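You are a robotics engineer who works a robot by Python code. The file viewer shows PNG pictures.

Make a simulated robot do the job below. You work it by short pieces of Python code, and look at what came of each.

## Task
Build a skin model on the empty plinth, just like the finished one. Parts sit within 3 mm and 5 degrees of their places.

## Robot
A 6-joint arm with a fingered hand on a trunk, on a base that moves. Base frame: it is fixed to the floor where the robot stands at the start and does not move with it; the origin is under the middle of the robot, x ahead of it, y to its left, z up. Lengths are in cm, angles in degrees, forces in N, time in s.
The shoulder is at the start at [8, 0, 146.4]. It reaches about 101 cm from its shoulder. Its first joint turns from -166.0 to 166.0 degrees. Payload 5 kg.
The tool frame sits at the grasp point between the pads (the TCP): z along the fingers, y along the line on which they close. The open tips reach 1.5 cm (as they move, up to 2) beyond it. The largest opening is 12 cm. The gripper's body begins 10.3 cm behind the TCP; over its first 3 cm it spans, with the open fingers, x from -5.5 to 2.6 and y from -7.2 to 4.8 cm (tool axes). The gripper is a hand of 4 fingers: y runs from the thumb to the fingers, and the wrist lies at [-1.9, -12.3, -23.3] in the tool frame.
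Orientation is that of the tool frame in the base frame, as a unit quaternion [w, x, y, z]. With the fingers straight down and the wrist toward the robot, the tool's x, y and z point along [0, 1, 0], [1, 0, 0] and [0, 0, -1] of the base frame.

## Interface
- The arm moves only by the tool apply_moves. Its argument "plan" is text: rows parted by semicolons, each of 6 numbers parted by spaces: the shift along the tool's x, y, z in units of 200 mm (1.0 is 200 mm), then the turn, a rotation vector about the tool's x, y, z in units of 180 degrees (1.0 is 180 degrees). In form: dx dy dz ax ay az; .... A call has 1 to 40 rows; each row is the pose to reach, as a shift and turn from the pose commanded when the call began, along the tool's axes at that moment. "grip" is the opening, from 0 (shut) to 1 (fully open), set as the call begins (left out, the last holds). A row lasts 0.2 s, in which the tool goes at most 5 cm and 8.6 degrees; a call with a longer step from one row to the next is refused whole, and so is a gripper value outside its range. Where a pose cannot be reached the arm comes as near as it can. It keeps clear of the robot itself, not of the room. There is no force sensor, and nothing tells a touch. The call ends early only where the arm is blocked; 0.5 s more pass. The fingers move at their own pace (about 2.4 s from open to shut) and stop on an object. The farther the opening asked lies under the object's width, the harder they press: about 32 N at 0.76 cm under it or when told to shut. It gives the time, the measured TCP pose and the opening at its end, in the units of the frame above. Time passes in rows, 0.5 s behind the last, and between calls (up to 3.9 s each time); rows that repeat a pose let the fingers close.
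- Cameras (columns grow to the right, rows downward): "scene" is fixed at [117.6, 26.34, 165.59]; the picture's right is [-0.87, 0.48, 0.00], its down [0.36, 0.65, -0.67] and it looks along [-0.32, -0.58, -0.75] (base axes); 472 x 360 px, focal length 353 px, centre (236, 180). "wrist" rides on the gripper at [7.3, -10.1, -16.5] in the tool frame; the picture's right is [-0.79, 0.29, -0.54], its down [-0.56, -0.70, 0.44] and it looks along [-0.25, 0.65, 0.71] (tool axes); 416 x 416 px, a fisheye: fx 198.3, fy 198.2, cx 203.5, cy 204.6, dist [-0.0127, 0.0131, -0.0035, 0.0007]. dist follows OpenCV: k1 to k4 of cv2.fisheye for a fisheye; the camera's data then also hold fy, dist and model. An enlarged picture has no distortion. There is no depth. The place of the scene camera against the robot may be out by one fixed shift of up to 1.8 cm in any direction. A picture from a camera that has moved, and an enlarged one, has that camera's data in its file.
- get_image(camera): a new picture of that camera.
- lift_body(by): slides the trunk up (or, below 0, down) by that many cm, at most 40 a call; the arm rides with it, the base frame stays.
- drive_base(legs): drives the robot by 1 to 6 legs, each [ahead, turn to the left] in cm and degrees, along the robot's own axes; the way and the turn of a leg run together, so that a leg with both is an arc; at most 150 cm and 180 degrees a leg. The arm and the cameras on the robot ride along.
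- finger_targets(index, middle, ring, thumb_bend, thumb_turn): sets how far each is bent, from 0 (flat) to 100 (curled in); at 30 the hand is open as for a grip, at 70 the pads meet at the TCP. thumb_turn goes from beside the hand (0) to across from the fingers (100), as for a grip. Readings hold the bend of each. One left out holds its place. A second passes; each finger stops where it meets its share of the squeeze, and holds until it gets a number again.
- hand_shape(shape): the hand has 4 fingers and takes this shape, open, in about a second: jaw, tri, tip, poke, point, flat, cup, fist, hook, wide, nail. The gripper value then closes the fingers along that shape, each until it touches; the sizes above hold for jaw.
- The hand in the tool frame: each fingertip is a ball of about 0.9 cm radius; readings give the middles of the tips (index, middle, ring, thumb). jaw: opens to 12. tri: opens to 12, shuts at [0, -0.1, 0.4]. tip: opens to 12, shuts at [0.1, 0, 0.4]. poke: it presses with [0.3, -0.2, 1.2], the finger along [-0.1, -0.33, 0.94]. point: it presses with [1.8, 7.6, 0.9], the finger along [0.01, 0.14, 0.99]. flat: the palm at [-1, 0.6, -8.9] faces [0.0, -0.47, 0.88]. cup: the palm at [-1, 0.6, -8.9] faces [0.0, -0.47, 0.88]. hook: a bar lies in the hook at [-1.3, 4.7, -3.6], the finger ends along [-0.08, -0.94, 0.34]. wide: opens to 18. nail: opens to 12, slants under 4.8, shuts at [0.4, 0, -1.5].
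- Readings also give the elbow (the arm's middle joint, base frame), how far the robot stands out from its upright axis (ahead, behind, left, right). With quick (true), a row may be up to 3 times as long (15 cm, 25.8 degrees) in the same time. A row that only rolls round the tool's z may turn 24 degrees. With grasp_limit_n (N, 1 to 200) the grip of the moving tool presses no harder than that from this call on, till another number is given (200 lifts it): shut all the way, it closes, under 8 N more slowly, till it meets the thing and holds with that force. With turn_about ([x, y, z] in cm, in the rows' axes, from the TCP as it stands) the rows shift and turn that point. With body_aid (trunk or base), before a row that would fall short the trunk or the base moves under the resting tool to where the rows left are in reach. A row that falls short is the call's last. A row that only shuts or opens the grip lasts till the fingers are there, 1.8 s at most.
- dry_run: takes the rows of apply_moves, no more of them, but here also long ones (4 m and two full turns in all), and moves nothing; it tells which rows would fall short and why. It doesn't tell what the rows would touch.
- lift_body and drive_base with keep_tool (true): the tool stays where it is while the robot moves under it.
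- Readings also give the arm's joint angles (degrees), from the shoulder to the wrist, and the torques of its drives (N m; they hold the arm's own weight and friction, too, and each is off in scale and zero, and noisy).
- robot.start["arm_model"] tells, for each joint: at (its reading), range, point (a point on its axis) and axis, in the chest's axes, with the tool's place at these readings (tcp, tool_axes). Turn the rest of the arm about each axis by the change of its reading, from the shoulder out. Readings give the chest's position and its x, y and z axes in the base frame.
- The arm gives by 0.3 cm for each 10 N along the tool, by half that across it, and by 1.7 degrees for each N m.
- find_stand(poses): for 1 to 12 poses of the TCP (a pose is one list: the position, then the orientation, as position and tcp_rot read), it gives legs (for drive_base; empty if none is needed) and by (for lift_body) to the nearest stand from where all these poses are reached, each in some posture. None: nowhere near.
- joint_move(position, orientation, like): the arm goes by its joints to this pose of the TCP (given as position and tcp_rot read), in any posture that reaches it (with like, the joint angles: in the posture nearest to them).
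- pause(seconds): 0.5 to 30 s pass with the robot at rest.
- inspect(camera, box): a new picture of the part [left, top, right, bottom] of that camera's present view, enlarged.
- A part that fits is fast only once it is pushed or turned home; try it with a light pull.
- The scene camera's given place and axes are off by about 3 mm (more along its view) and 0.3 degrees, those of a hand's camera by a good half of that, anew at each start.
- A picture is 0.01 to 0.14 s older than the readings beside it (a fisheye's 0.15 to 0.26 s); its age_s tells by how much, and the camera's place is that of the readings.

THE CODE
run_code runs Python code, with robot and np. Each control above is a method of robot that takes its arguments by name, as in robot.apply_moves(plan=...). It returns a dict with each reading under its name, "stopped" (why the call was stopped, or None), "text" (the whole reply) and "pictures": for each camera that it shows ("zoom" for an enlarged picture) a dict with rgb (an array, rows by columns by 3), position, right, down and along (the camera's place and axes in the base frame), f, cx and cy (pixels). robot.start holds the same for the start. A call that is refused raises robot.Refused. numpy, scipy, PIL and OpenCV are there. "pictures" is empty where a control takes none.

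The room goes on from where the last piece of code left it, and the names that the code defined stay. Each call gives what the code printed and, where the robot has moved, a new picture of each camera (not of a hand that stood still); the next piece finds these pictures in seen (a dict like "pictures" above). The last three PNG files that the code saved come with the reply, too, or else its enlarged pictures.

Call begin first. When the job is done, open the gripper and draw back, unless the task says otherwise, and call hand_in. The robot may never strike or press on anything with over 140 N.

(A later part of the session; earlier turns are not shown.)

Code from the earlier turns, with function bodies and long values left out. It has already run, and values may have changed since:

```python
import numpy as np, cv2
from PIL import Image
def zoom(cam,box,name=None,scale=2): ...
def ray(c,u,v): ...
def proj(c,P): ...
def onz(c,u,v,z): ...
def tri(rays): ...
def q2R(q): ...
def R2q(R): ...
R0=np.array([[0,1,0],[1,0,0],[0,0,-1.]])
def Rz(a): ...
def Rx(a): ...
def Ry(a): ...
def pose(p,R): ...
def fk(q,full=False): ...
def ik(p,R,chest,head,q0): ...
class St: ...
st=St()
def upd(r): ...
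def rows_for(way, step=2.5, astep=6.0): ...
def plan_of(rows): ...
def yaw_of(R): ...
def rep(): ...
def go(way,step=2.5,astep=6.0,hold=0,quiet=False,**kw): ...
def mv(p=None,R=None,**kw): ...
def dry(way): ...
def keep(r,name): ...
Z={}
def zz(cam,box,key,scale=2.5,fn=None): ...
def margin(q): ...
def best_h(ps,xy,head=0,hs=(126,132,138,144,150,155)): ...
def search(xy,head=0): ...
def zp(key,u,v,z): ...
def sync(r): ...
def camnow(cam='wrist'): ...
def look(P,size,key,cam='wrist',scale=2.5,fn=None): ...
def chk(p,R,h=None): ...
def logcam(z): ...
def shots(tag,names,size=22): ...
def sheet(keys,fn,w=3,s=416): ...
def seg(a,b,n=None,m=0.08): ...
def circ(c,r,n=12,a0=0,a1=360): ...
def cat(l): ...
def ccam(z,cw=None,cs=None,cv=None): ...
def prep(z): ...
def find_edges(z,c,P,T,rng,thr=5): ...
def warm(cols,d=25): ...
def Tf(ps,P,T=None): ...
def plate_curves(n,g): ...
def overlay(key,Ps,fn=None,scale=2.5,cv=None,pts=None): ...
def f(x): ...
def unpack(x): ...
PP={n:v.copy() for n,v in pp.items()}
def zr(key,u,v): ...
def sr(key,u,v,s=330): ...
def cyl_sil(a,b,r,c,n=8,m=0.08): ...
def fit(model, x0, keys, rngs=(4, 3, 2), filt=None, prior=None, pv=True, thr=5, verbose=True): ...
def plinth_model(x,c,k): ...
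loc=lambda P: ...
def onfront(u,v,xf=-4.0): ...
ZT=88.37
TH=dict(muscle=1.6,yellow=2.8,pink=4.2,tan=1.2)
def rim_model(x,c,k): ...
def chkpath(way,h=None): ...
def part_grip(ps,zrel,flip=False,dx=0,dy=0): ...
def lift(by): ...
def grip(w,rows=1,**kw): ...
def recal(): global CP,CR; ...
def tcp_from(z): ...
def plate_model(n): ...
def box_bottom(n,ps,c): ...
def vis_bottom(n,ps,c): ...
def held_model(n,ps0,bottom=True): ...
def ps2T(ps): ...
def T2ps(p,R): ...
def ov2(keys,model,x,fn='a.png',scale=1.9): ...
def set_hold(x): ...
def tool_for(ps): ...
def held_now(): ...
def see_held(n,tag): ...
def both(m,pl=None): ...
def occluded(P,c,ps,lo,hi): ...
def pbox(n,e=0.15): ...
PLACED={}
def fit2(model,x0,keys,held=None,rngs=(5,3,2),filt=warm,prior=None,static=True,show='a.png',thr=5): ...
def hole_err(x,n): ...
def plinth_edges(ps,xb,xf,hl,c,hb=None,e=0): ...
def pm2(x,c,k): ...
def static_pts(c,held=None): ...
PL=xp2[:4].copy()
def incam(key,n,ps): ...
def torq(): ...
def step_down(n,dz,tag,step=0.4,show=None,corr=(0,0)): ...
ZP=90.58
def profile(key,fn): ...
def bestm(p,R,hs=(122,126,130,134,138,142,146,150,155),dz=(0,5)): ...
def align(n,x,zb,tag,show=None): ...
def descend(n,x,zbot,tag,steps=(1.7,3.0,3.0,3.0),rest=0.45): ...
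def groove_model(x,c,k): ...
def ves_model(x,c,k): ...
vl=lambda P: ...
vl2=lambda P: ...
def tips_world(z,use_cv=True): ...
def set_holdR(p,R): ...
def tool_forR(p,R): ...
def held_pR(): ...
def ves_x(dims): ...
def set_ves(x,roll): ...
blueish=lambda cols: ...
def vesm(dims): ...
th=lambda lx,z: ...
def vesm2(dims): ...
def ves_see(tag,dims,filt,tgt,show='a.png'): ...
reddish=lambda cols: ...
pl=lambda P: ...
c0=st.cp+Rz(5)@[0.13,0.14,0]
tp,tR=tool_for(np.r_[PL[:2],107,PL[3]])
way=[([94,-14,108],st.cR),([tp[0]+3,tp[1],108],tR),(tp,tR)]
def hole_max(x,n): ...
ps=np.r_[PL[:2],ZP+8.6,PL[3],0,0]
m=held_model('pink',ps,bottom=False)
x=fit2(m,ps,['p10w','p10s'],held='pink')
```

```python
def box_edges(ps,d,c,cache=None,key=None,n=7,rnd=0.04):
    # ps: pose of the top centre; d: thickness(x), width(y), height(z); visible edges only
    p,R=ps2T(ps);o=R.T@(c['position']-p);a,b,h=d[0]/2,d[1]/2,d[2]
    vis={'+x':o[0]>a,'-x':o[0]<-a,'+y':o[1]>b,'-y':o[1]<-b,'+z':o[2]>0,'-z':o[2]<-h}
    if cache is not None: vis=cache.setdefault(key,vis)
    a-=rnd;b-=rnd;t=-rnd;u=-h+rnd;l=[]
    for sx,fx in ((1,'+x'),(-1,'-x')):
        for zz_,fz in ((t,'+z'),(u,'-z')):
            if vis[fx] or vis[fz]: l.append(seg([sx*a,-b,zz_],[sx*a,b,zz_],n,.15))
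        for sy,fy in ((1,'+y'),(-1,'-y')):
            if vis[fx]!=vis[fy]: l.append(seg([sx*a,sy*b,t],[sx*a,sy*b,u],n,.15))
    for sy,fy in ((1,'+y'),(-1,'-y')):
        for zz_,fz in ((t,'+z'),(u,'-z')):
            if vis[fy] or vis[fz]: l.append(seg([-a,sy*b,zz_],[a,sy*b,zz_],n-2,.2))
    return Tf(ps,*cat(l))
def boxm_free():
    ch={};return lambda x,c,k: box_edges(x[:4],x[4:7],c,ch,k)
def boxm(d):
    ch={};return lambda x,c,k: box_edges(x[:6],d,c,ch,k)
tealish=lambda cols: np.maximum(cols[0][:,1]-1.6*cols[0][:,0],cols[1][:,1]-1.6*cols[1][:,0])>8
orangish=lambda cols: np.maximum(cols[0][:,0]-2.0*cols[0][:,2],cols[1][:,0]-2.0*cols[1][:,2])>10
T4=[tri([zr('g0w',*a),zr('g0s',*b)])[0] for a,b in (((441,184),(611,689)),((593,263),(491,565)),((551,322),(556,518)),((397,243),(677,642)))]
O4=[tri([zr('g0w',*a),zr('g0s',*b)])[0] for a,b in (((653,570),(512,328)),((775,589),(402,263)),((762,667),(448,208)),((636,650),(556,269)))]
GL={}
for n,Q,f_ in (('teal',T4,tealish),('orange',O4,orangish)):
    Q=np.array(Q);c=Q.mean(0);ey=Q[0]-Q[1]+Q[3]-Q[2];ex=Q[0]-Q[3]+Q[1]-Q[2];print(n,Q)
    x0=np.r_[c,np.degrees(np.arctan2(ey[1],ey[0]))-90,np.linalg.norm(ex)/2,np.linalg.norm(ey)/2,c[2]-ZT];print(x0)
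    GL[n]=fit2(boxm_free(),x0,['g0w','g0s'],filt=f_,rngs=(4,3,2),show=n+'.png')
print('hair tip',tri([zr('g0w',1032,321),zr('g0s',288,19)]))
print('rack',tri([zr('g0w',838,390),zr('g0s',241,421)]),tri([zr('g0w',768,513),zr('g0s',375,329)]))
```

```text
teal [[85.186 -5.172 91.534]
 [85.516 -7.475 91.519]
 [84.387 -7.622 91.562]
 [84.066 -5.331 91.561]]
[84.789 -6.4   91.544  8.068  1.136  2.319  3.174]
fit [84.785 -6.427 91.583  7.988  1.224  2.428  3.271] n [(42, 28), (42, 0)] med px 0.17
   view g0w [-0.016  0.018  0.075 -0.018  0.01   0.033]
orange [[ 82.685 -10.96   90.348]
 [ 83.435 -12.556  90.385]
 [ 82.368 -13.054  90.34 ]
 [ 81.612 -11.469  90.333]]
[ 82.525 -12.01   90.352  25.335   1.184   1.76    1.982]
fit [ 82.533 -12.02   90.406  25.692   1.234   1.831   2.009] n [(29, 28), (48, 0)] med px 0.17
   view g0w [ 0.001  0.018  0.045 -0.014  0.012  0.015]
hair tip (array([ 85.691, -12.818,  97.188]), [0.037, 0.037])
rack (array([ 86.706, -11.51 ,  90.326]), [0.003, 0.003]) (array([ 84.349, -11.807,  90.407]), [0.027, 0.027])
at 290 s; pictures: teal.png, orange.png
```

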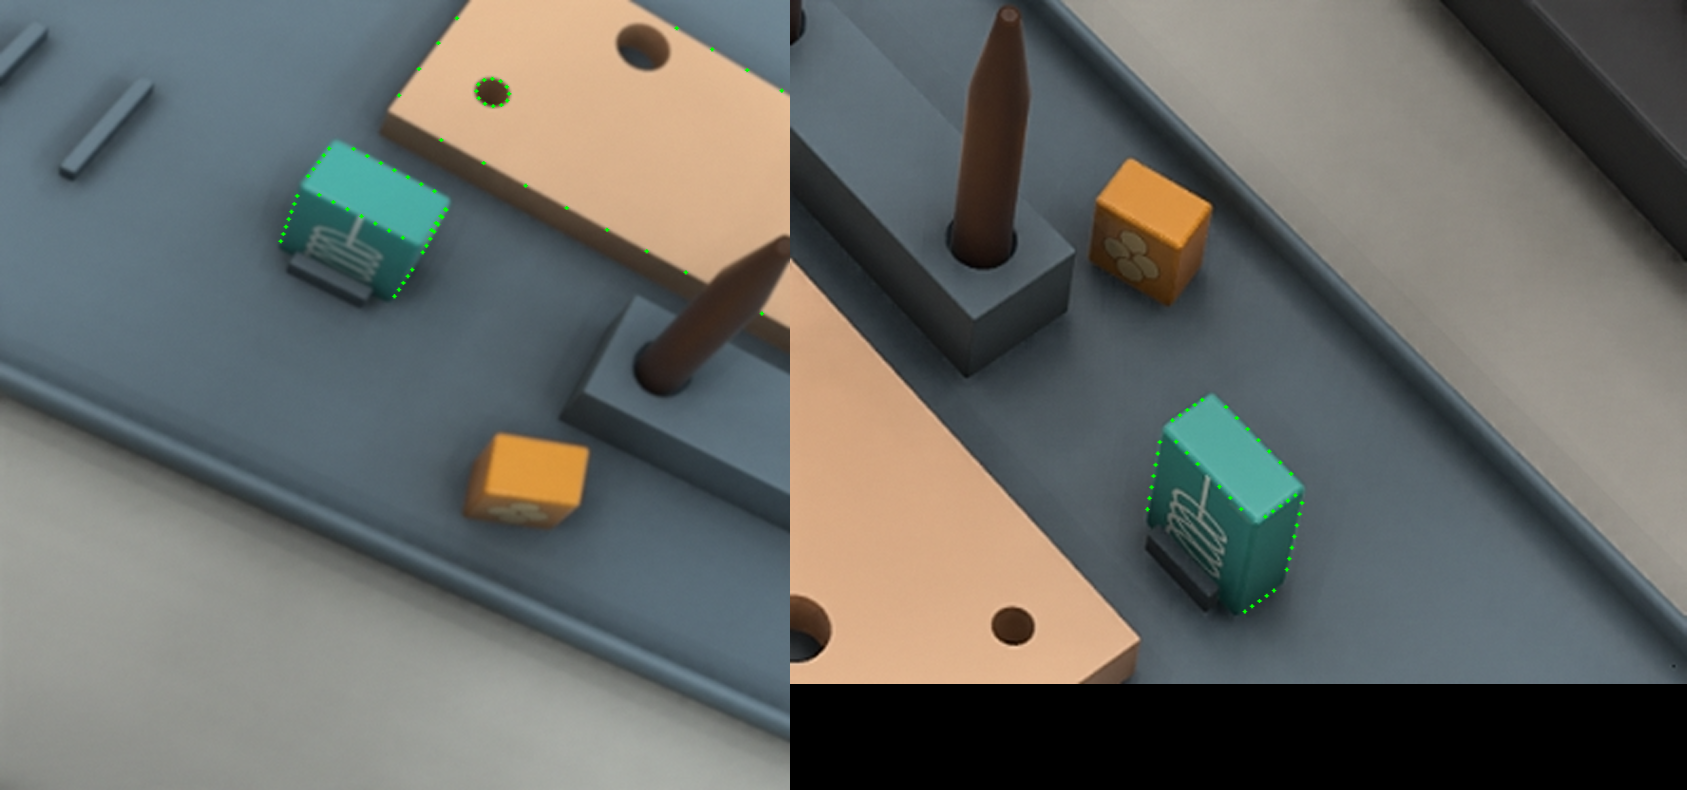

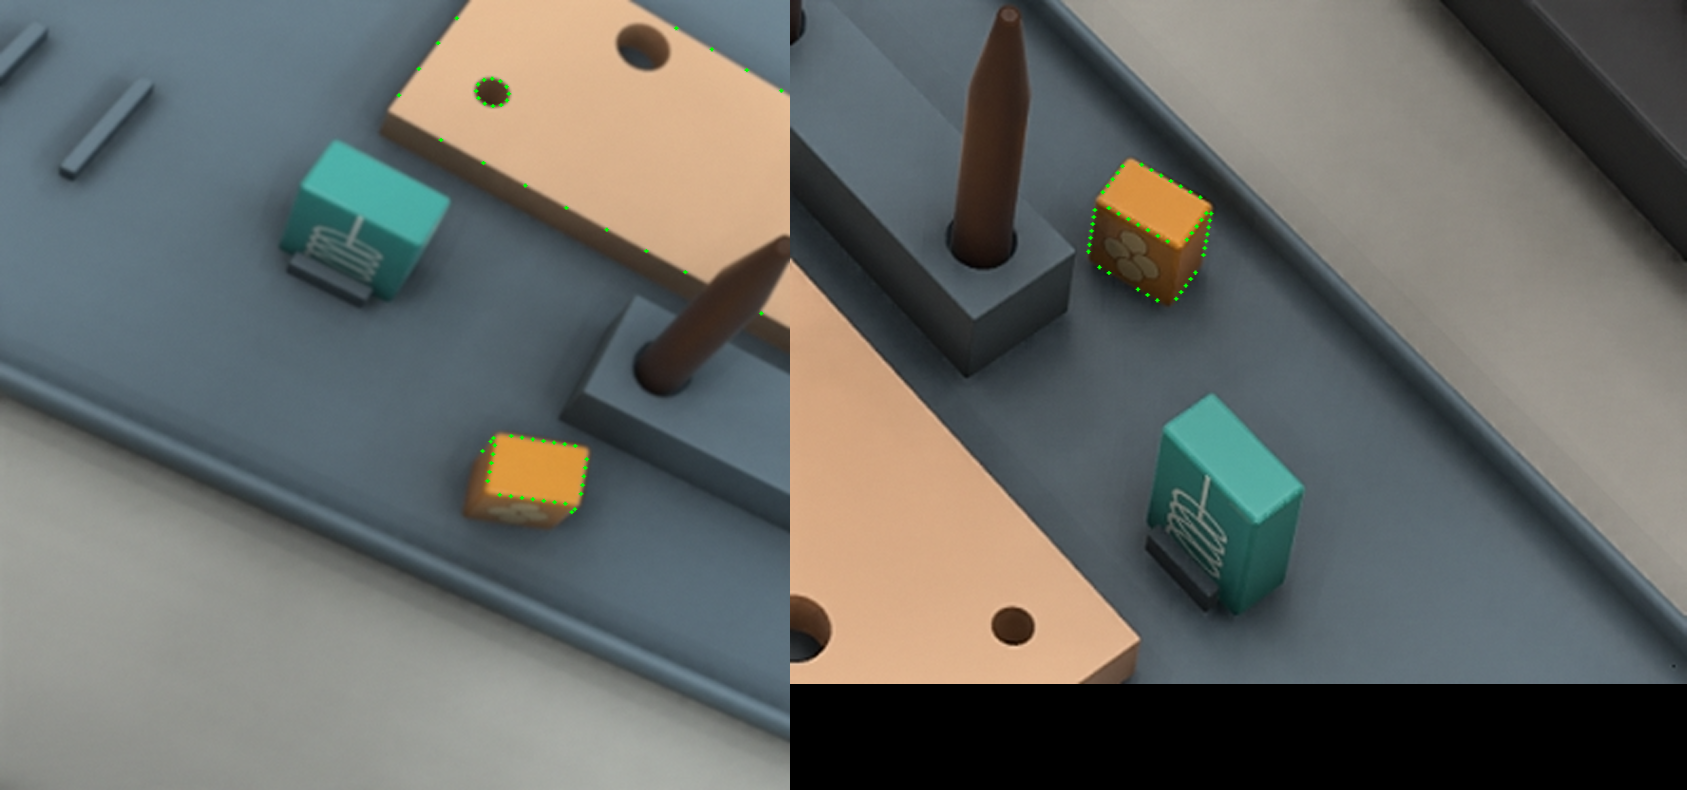

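```python
DT=np.array([1.22,2.42,3.22]);DO=np.array([1.22,1.82,2.02])
gt=np.r_[GL['teal'][:4],0,0];Rt_=Rz(gt[3])@R0
grip(2.4,rows=3)
way=[([gt[0],gt[1]+1,103],Rt_),([gt[0],gt[1],99],Rt_)];chkpath(way+[(gt[:3],Rt_)])
go(way,hold=1);mv(gt[:3]+[0,0,2.2],step=0.8,hold=3);print(st.r['fingertips'])
def pre_grip(tag,d,ps,filt,size=11,prior=[1,1,.02,10,.01,.01]):
    logcam(look(ps[:3]+[0,0,0],size+3,tag+'w',fn='tmp.jpg'));look(ps[:3]+[0,0,1],size,tag+'s',cam='scene',fn='tmp.jpg')
    m=boxm(d);x=fit2(m,ps,[tag+'w',tag+'s'],filt=filt,rngs=(5,3,2),prior=prior,show=None)
    tp,R,T=tips_world(Z[tag+'w']);rel=(T-x[:3])@Rz(x[3]);print('tcp',tp,tp-st.cp,'tips rel',rel[[0,3]])
    Image.fromarray(np.hstack([overlay(k,np.vstack([T[[0,3]],m(x,ccam(Z[k]),k)[0]]),scale=2,cv=Z[k]['cv'])[:720] for k in (tag+'w',tag+'s')])).save('a.png')
    return x,rel
x,rel=pre_grip('t1',DT,gt,tealish)
```

```text
w 2.69 tips [[0.23, 1.99, 0.49], [-1.16, -0.58, -5.61], [-3.39, -0.75, -6.57], [-0.01, -2.2, 0.32]] bend [62.0, 93.0, 95.0, 61.0, 100.0]
path margin 34.4 err 0.0 end q [-22.  12.   0.  83. -13. -60.  22.]
t 297.0 p [84.94 -6.34 99.11] err [0.155 0.087 0.11 ] rerr [ 0.09 -0.08 -0.12] w 2.69 q [-21.7  12.7   0.   94.3 -11.9 -71.8  19.1] stop None
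t 299.1 p [84.86 -6.52 93.72] err [ 0.075 -0.093 -0.063] rerr [ 0.09 -0.08 -0.12] w 2.69 q [-21.7  11.7   0.   86.7 -12.7 -63.3  21.1] stop None
[[0.23, 1.99, 0.49], [-1.16, -0.58, -5.61], [-3.39, -0.75, -6.57], [-0.01, -2.2, 0.32]]
cam in tool (meas) [  7.385 -10.234 -16.566] (cmd) [  7.283 -10.182 -16.497] rot meas [ 0.01  0.05 -0.08] cmd [-0.07  0.13  0.04]
fit [84.806 -6.417 91.581  9.438 -0.     0.   ] n [(30, 17), (22, 0)] med px 0.21
   view t1w [0.001 0.016 0.325 0.009 0.009 0.005]
tcp [84.984 -6.477 93.624] [ 0.199 -0.05  -0.159] tips rel [[ 2.162  0.091  1.557]
 [-2.033 -0.041  1.72 ]]
at 299 s; pictures: scene, wrist, a.png
```

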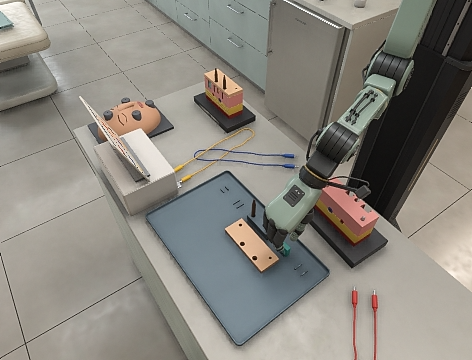

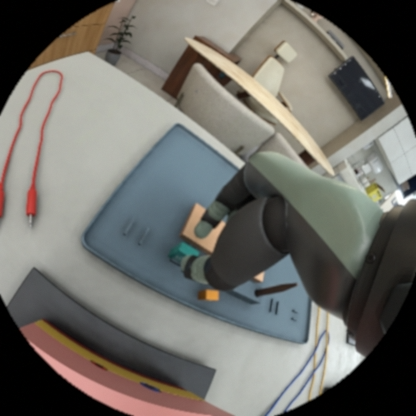

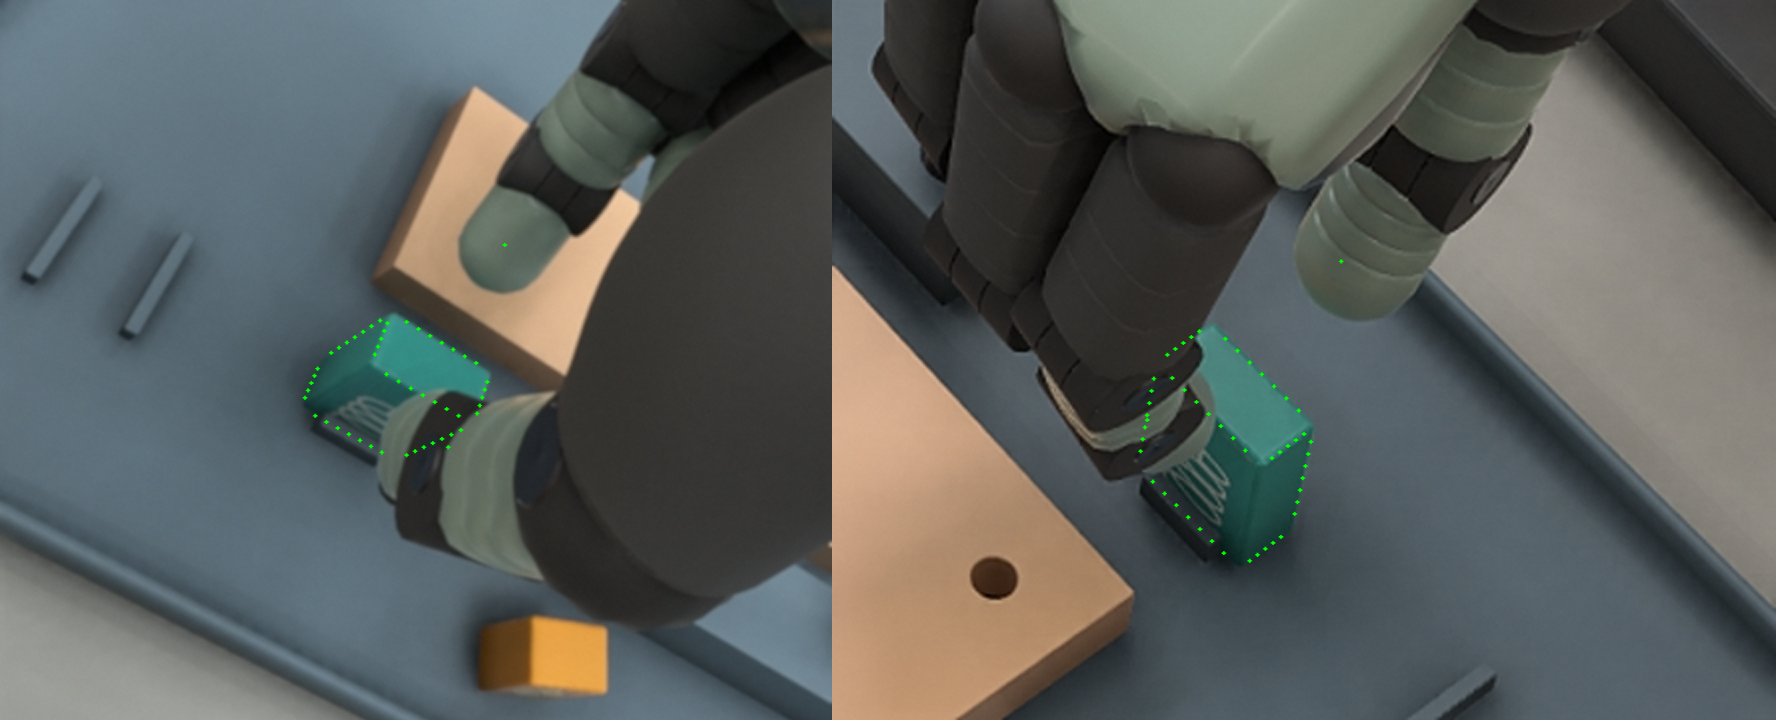

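```python
mv(st.cp+Rz(8)@[-0.03,0,-2.27],step=0.4,hold=2)
r=grip(0,rows=4,grasp_limit_n=6);rep()
mv(st.cp+[0,0,3],step=0.5,hold=3);print(st.r['fingertips'],st.r['width'])
def held_box(tag,d,ps,filt,size=10,show='a.png',rngs=(8,5,3,2),prior=None):
    logcam(look(ps[:3]+[0,0,-1],size+3,tag+'w',fn='tmp.jpg'));look(ps[:3]+[0,0,-1],size,tag+'s',cam='scene',fn='tmp.jpg')
    return fit2(boxm(d),ps,[tag+'w',tag+'s'],filt=filt,rngs=rngs,show=show,prior=prior)
x=held_box('t2',DT,gt+[0,0,3,0,0,0],tealish);set_hold(x)
```

```text
t 300.8 p [84.82 -6.43 91.51] err [ 0.065  0.001 -0.003] rerr [ 0.17 -0.15 -0.12] w 2.69 q [-21.7  11.8   0.   82.8 -13.1 -59.6  22.2] stop None
w 0.93 tips [[0.28, 1.3, 0.52], [-1.08, -0.32, -6.77], [-3.29, -0.65, -7.61], [0.06, -1.43, 0.31]] bend [67.0, 100.0, 100.0, 67.0, 100.0]
t 303.1 p [84.81 -6.42 91.51] err [ 0.055  0.011 -0.003] rerr [ 0.17 -0.15 -0.12] w 0.93 q [-21.7  11.8   0.   82.8 -13.2 -59.6  22.2] stop None
t 305.0 p [84.89 -6.56 94.47] err [ 0.135 -0.129 -0.043] rerr [ 0.16  0.01 -0.12] w 0.94 q [-21.6  11.7   0.   87.9 -12.5 -64.4  20.8] stop None
[[0.28, 1.3, 0.52], [-1.1, -0.15, -6.81], [-3.31, -0.49, -7.81], [0.06, -1.43, 0.31]] 0.94
cam in tool (meas) [  7.374 -10.291 -16.311] (cmd) [  7.203 -10.163 -16.287] rot meas [-0.08 -0.04 -0.02] cmd [-0.1   0.12  0.1 ]
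fit [84.853 -6.555 94.523 11.577 -0.425  1.909] n [(26, 24), (22, 0)] med px 0.17
   view t2w [ 0.108 -0.081 -0.019  0.03   0.026 -0.001]
in hand [-0.136  0.08  -0.01 ] [-0.094  1.954  3.581]
at 305 s; pictures: scene, wrist, a.png
```

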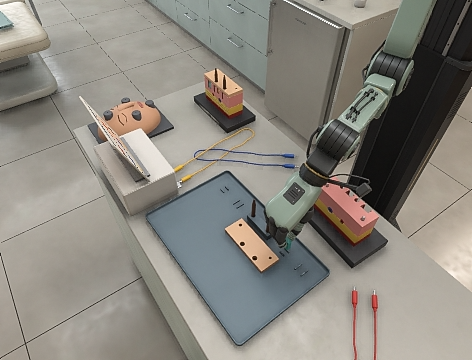

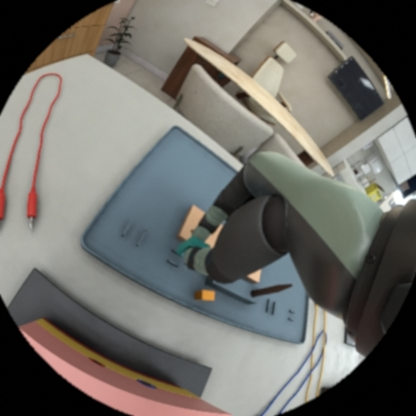

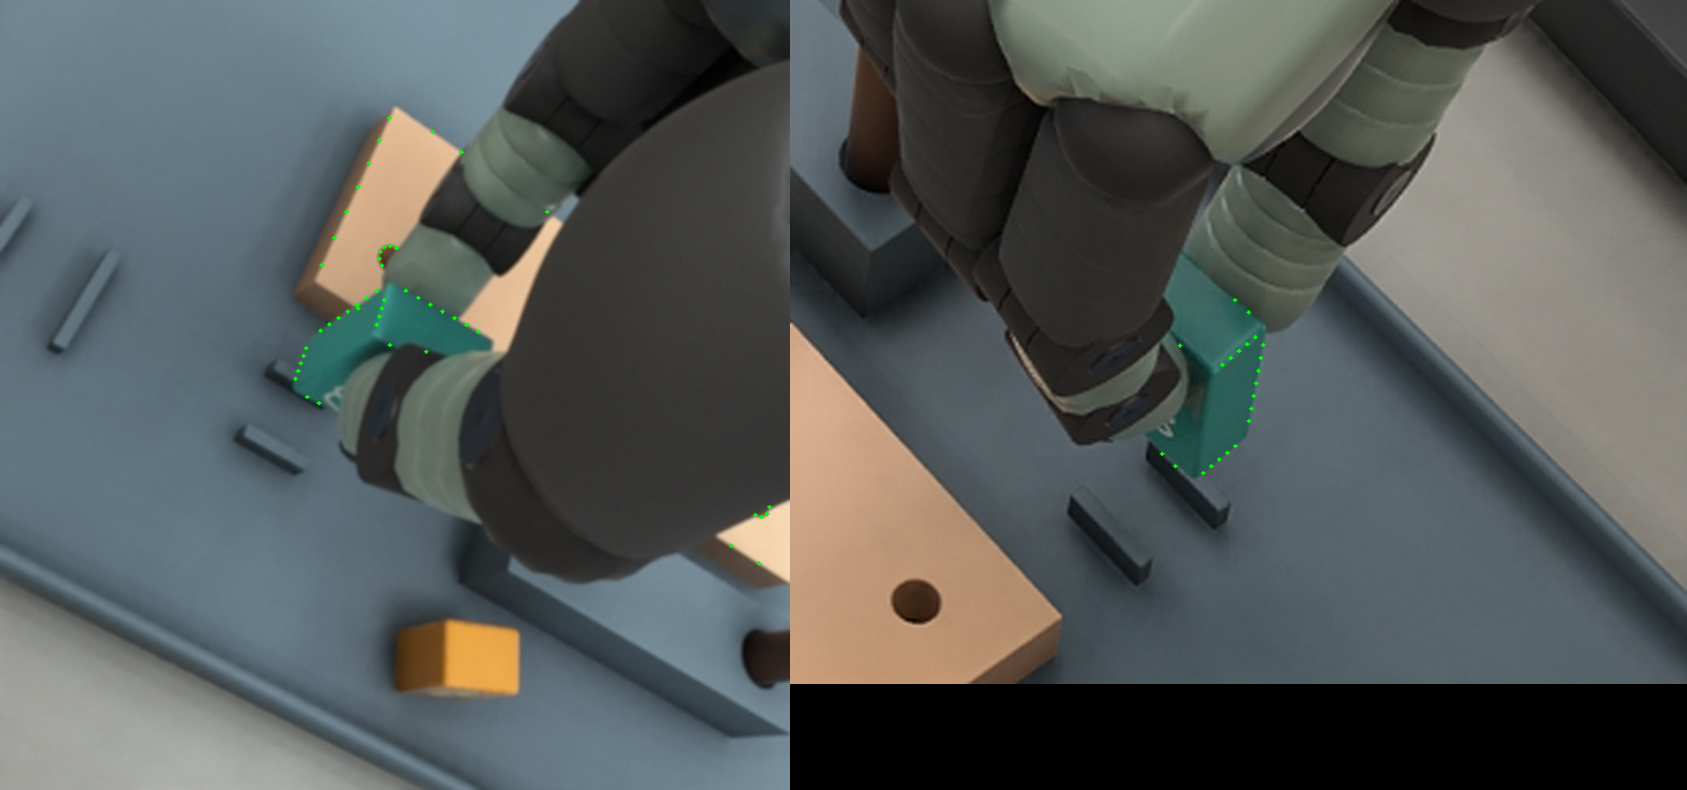

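```python
def pocket_curves(g):
    xf,xb,t0,t1,o0,o1,hx,h1,h2,hr=g;l=[]
    for a,b in ((t0,t1),(o0,o1)):
        l+=[seg([xb,a,0],[xb,b,0],6,.12),seg([xf,a,0],[xb,a,0],4,.2),seg([xf,b,0],[xb,b,0],4,.2)]
    l+=[circ([hx,h1,0],hr,9,-110,110),circ([hx,h2,0],hr,9,-110,110)]
    return cat(l)
Z['S_pink2'].pop('cv',None)
def pkm(x,c,k): return Tf(PLACED['pink'] if k.startswith('p10') else PP['pink'],*pocket_curves(np.r_[-3.69,x]))
PK=np.r_[-3.69,fit(pkm,[-2.41,2.99,5.45,-2.11,-.29,-3.04,1.2,-3.8,.6],['S_pink2','p10s'],rngs=(3,2,2),pv=False)]
_old_pc=plate_curves
def plate_curves(n,g):
    return cat([_old_pc(n,g),pocket_curves(PK)]) if n=='pink' else _old_pc(n,g)
pk=PLACED['pink'].copy();pk[4:]=0
def pocket_pose(n,hgt):
    y=(PK[2]+PK[3])/2 if n=='teal' else (PK[4]+PK[5])/2
    return np.r_[Tf(pk,np.array([PK[1]-0.65,y,hgt])),pk[3],0,0]
def box_err(x,d,n):
    p,R=ps2T(x);t=pocket_pose(n,0);e=Rz(-t[3])@(p+R@[0,0,-d[2]]-t[:3]);print('bottom err',e,'yaw',round(x[3]-t[3],2),'tilt',x[4:6]);return e
tp,tR=tool_for(pocket_pose('teal',DT[2]+1.2))
way=[(st.cp+[0,0,12],st.cR),([tp[0],tp[1],107],tR),(tp,tR)]
if chkpath(way):
    go(way[:2],step=1.6,astep=4);mv(tp,step=0.7,hold=3);print(st.r['fingertips'])
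    x=held_box('t3',DT,held_now(),tealish,size=11,rngs=(6,4,3,2));box_err(x,DT,'teal')
```

```text
fit [-2.394  2.952  5.451 -2.148 -0.247 -3.05   1.204 -3.798  0.614] n [46, 46] med px 0.05
path margin 18.7 err 0.0 end q [-47.  -3.   0. 120. -30. -91.  44.]
t 309.7 p [ 65.45  -2.32 106.86] err [-0.031 -0.182 -0.14 ] rerr [ 0.41 -0.24 -0.19] w 1.02 q [-47.   -1.    0.  124.5 -29.8 -95.7  41.9] stop None
t 311.3 p [ 65.58  -2.32 103.42] err [ 0.099 -0.182 -0.138] rerr [ 0.33 -0.16 -0.03] w 1.02 q [-46.8  -3.    0.  120.4 -29.4 -90.5  44.7] stop None
[[0.28, 1.3, 0.52], [-1.1, -0.15, -6.81], [-3.31, -0.49, -7.81], [0.15, -1.39, 0.31]]
cam in tool (meas) [  7.399 -10.206 -16.594] (cmd) [  7.129 -10.152 -16.468] rot meas [ 0.1   0.02 -0.07] cmd [-0.05  0.35 -0.03]
fit [ 65.44   -2.246 103.588   2.483   2.      0.882] n [(12, 84), (10, 0)] med px 0.23
   view t3w [0.056 0.066 0.004 0.009 0.01  0.049]
bottom err [-0.161  0.15   1.22 ] yaw -1.14 tilt [2.    0.882]
at 311 s; pictures: scene, wrist, a.png
```

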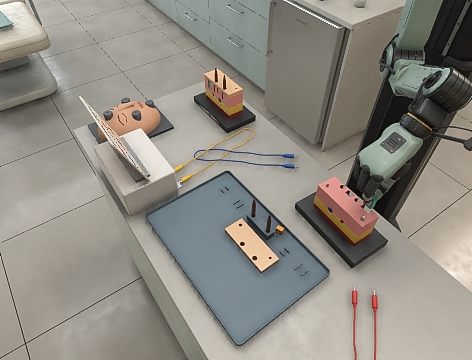

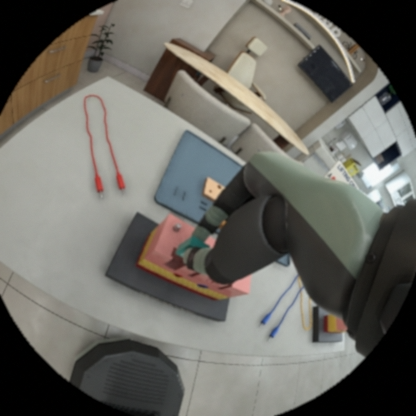

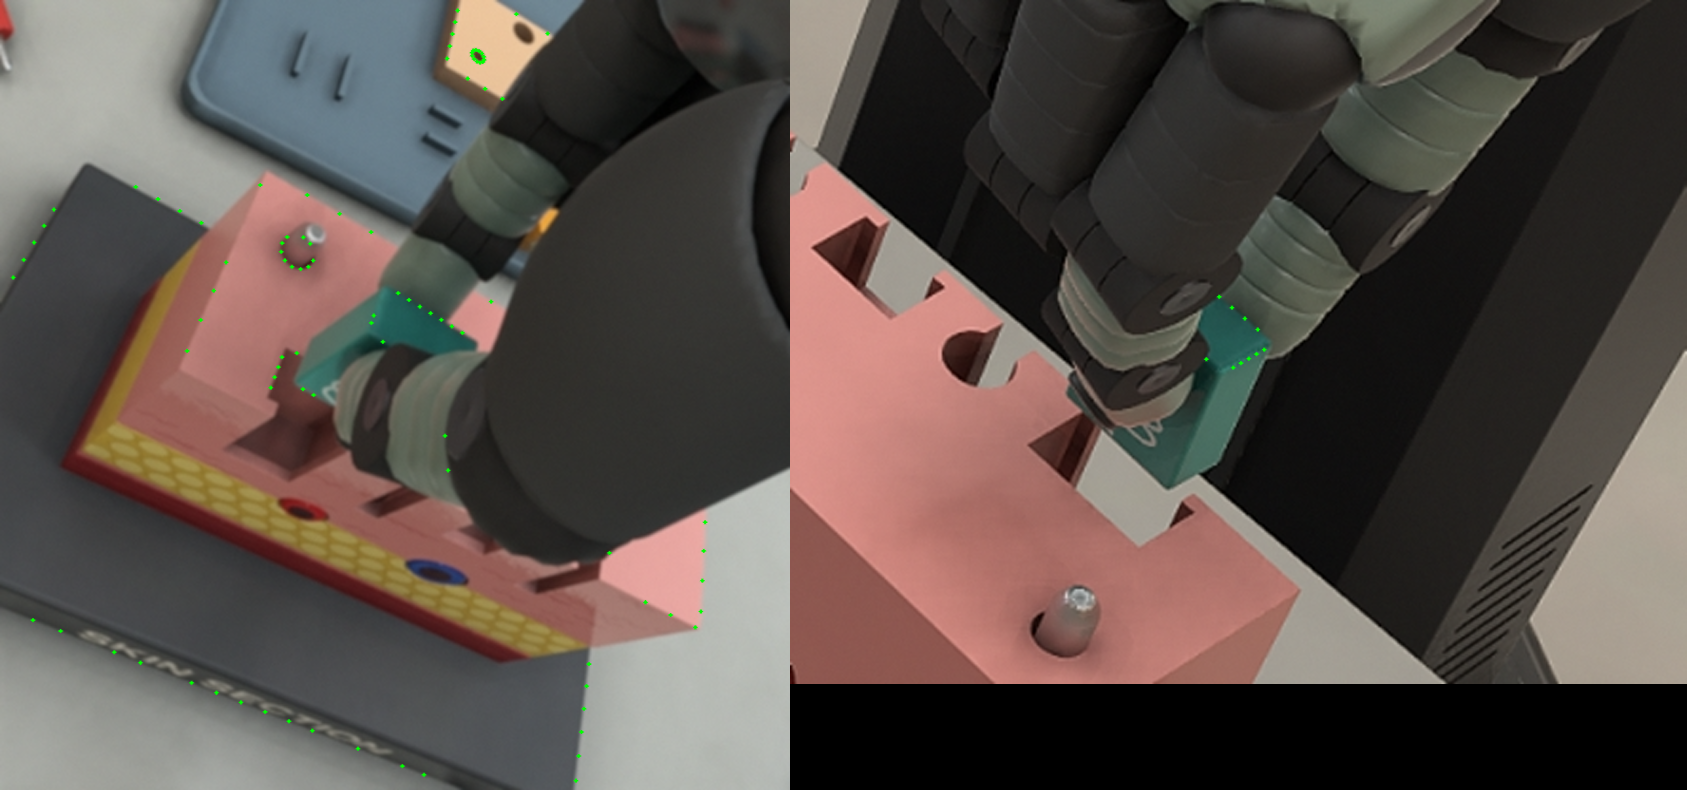

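```python
def _teal(c): return (c[:,1]-c[:,0]>0.22*c[:,1])&(c[:,2]-c[:,0]>0.12*c[:,1])&(c[:,1]>=c[:,2])
tealish=lambda cols:_teal(cols[0])|_teal(cols[1])
x=fit2(boxm(DT),held_now(),['t3w','t3s'],filt=tealish,rngs=(6,4,3,2),show='b.png');box_err(x,DT,'teal')
set_hold(x);mv(*tool_for(pocket_pose('teal',DT[2]+0.35)),step=0.3,astep=0.7,hold=3)
x=held_box('t4',DT,held_now(),tealish,size=9,rngs=(6,4,3,2));box_err(x,DT,'teal')
```

```text
fit [ 65.429  -2.263 103.607   0.999   0.039   1.207] n [(18, 84), (24, 0)] med px 0.24
   view t3w [0.051 0.063 0.001 0.005 0.017 0.041]
bottom err [-0.198  0.025  1.237] yaw -2.62 tilt [0.039 1.207]
in hand [-0.126 -0.051 -0.051] [-0.089  3.157  0.96 ]
t 313.1 p [ 65.64  -2.15 102.77] err [ 0.032 -0.004  0.097] rerr [ 0.22 -0.   -0.06] w 1.01 q [-46.6  -4.3   0.  119.7 -29.1 -86.9  43.5] stop None
cam in tool (meas) [  7.125 -10.253 -16.38 ] (cmd) [  7.071 -10.21  -16.5  ] rot meas [0.05 0.15 0.19] cmd [0.04 0.36 0.26]
fit [ 65.517  -2.191 102.742   3.956  -0.198  -0.12 ] n [(18, 43), (22, 0)] med px 0.17
   view t4w [-0.068 -0.071  0.039  0.037  0.037 -0.03 ]
bottom err [-0.033  0.073  0.371] yaw 0.34 tilt [-0.198 -0.12 ]
at 313 s; pictures: scene, wrist, b.png, a.png
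```

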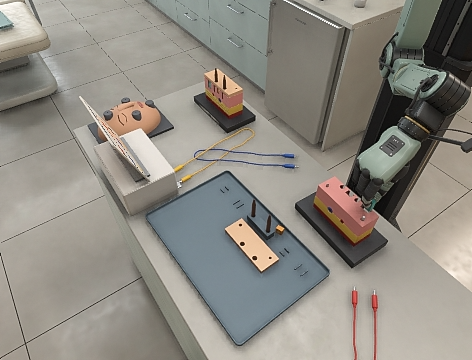

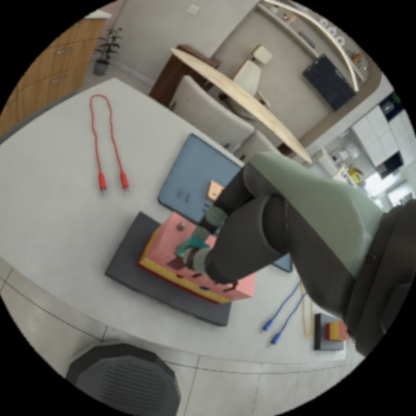

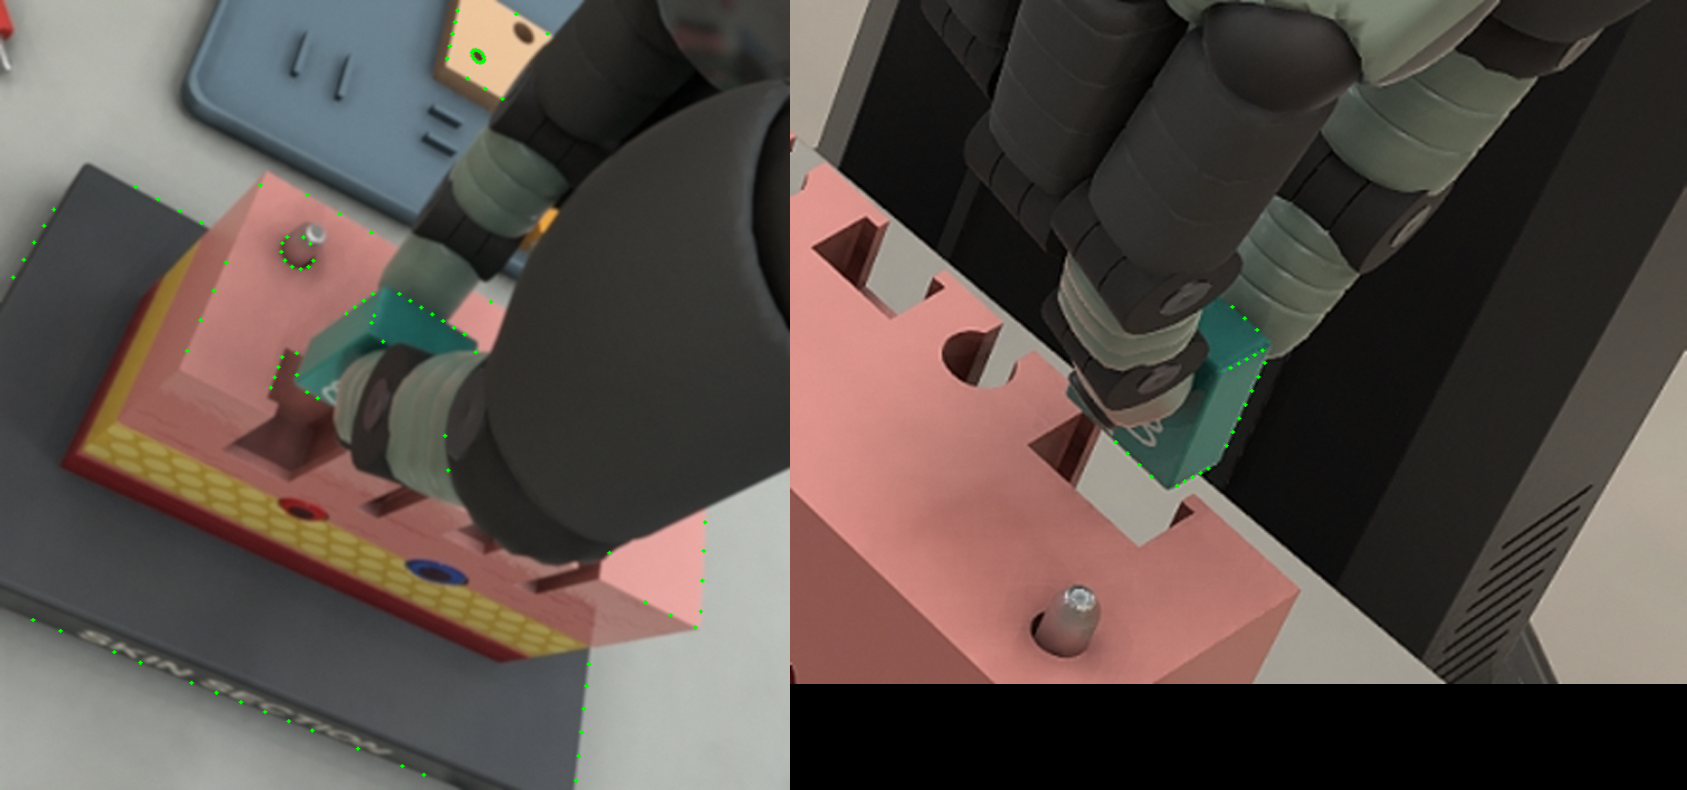

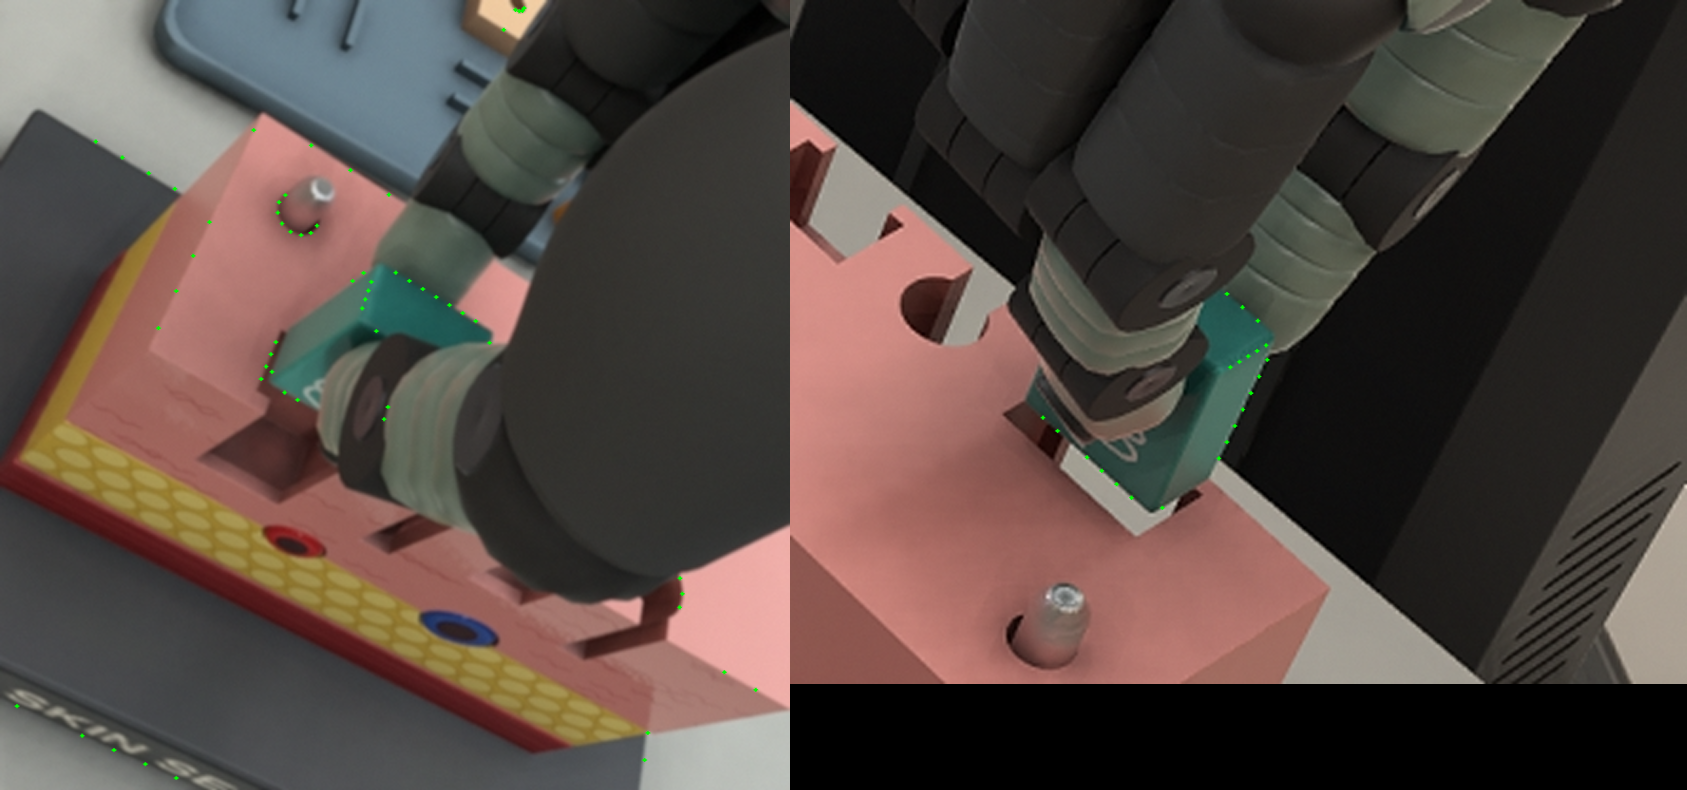

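```python
set_hold(x)
c0=st.cp+Rz(pk[3])@[0.03,-0.06,0]
go([(c0-[0,0,0.15],st.cR),(c0-[0,0,0.8],st.cR)],step=0.12,hold=3);print(st.r['fingertips'])
x=held_box('t5',DT,held_now(),tealish,size=9,rngs=(6,4,3,2),prior=[.3,.3,.3,3,3,3]);box_err(x,DT,'teal');print(held_now())
```

```text
in hand [-0.041 -0.09  -0.074] [-0.284  3.049  1.302]
t 315.4 p [ 65.53  -2.18 102.08] err [-0.112  0.024  0.207] rerr [ 0.3  -0.08 -0.06] w 0.88 q [-46.5  -4.6   0.  119.  -29.1 -85.7  44. ] stop None
[[0.11, 1.16, 0.43], [-1.1, -0.15, -6.81], [-3.31, -0.49, -7.81], [0.02, -1.38, 0.4]]
cam in tool (meas) [  7.252 -10.087 -16.517] (cmd) [  7.21  -10.204 -16.75 ] rot meas [-0.03  0.14  0.12] cmd [-0.13  0.43  0.19]
fit [ 65.489  -2.254 102.326   6.64   -0.485  -4.803] n [(16, 38), (23, 0)] med px 0.13
   view t5w [ 0.042  0.008  0.054  0.02   0.117 -0.008]
bottom err [ 0.197 -0.02  -0.033] yaw 3.02 tilt [-0.485 -4.803]
[ 65.55   -2.249 101.942   3.956  -0.198  -0.12 ]
at 315 s; pictures: scene, wrist, a.png
```

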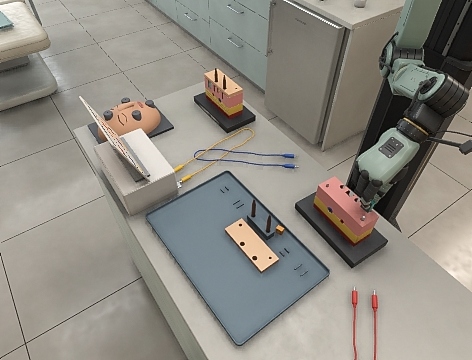

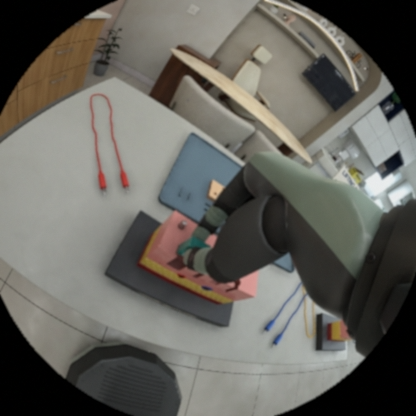

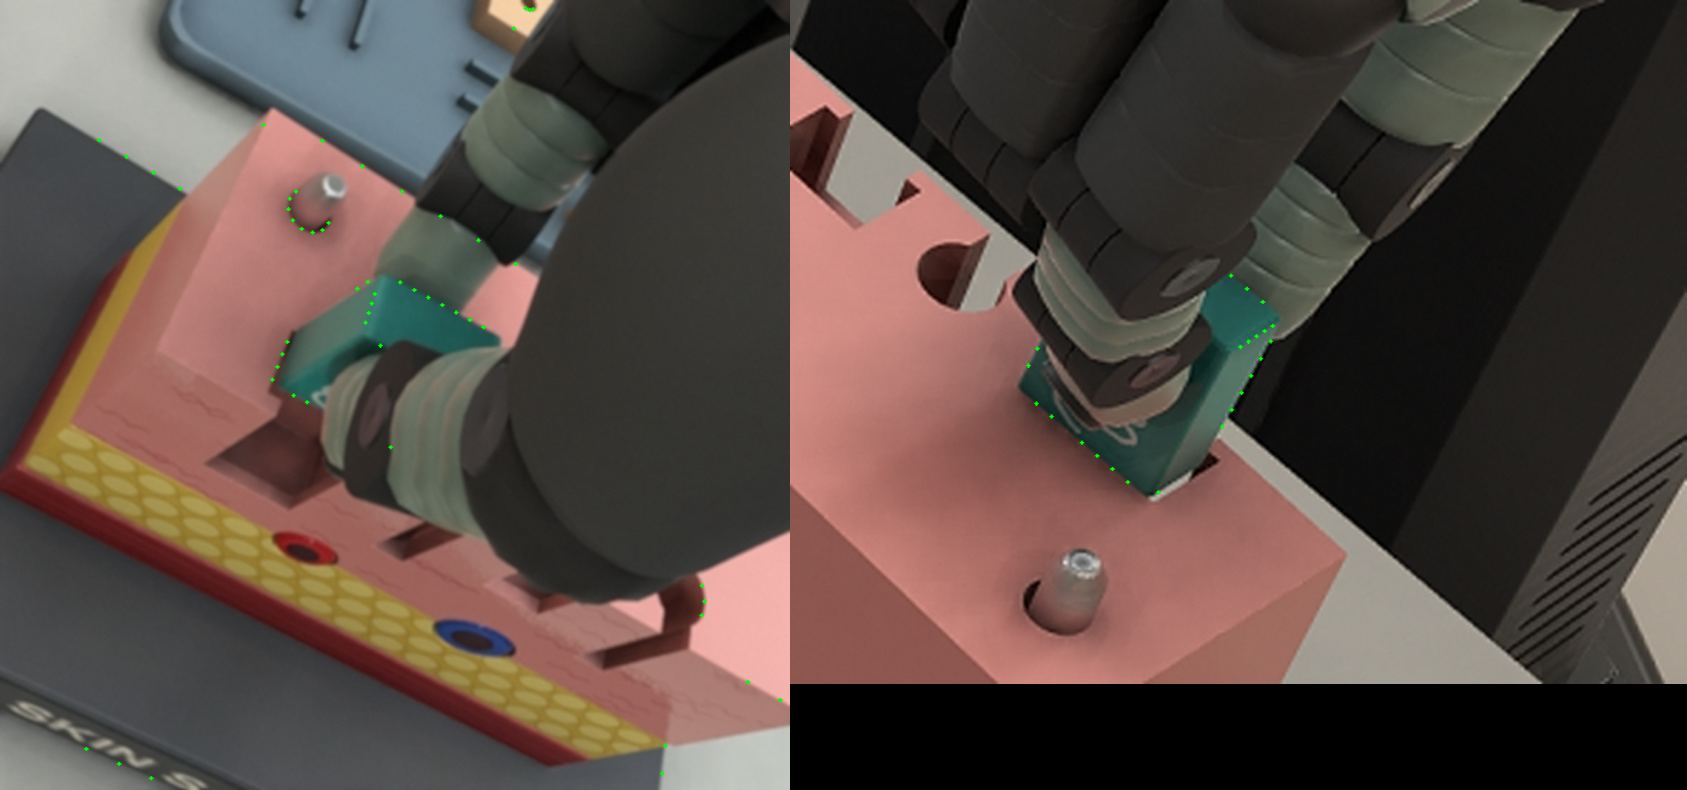

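```python
mv(st.cp+[0,0,0.75],step=0.2,hold=3);print(st.r['fingertips'],st.r['width'])
x0=x+[0,0,0.4,0,0,0]
x=held_box('t6',DT,x0,tealish,size=8,rngs=(8,6,4,3,2));box_err(x,DT,'teal')
```

```text
t 316.9 p [ 65.77  -2.25 102.67] err [ 0.128 -0.046  0.047] rerr [ 0.22 -0.   -0.14] w 0.89 q [-46.4  -4.3   0.  119.6 -29.  -86.7  43.4] stop None
[[0.11, 1.16, 0.43], [-1.1, -0.15, -6.81], [-3.31, -0.49, -7.81], [0.11, -1.37, 0.37]] 0.89
cam in tool (meas) [  7.328 -10.191 -16.406] (cmd) [  7.242 -10.047 -16.471] rot meas [0.1  0.16 0.02] cmd [0.08 0.37 0.17]
fit [ 65.572  -2.234 102.691   4.67   -0.313  -2.833] n [(17, 31), (23, 0)] med px 0.17
   view t6w [-0.004  0.067  0.     0.023  0.23   0.022]
bottom err [0.171 0.011 0.324] yaw 1.05 tilt [-0.313 -2.833]
at 317 s; pictures: scene, wrist, a.png
```

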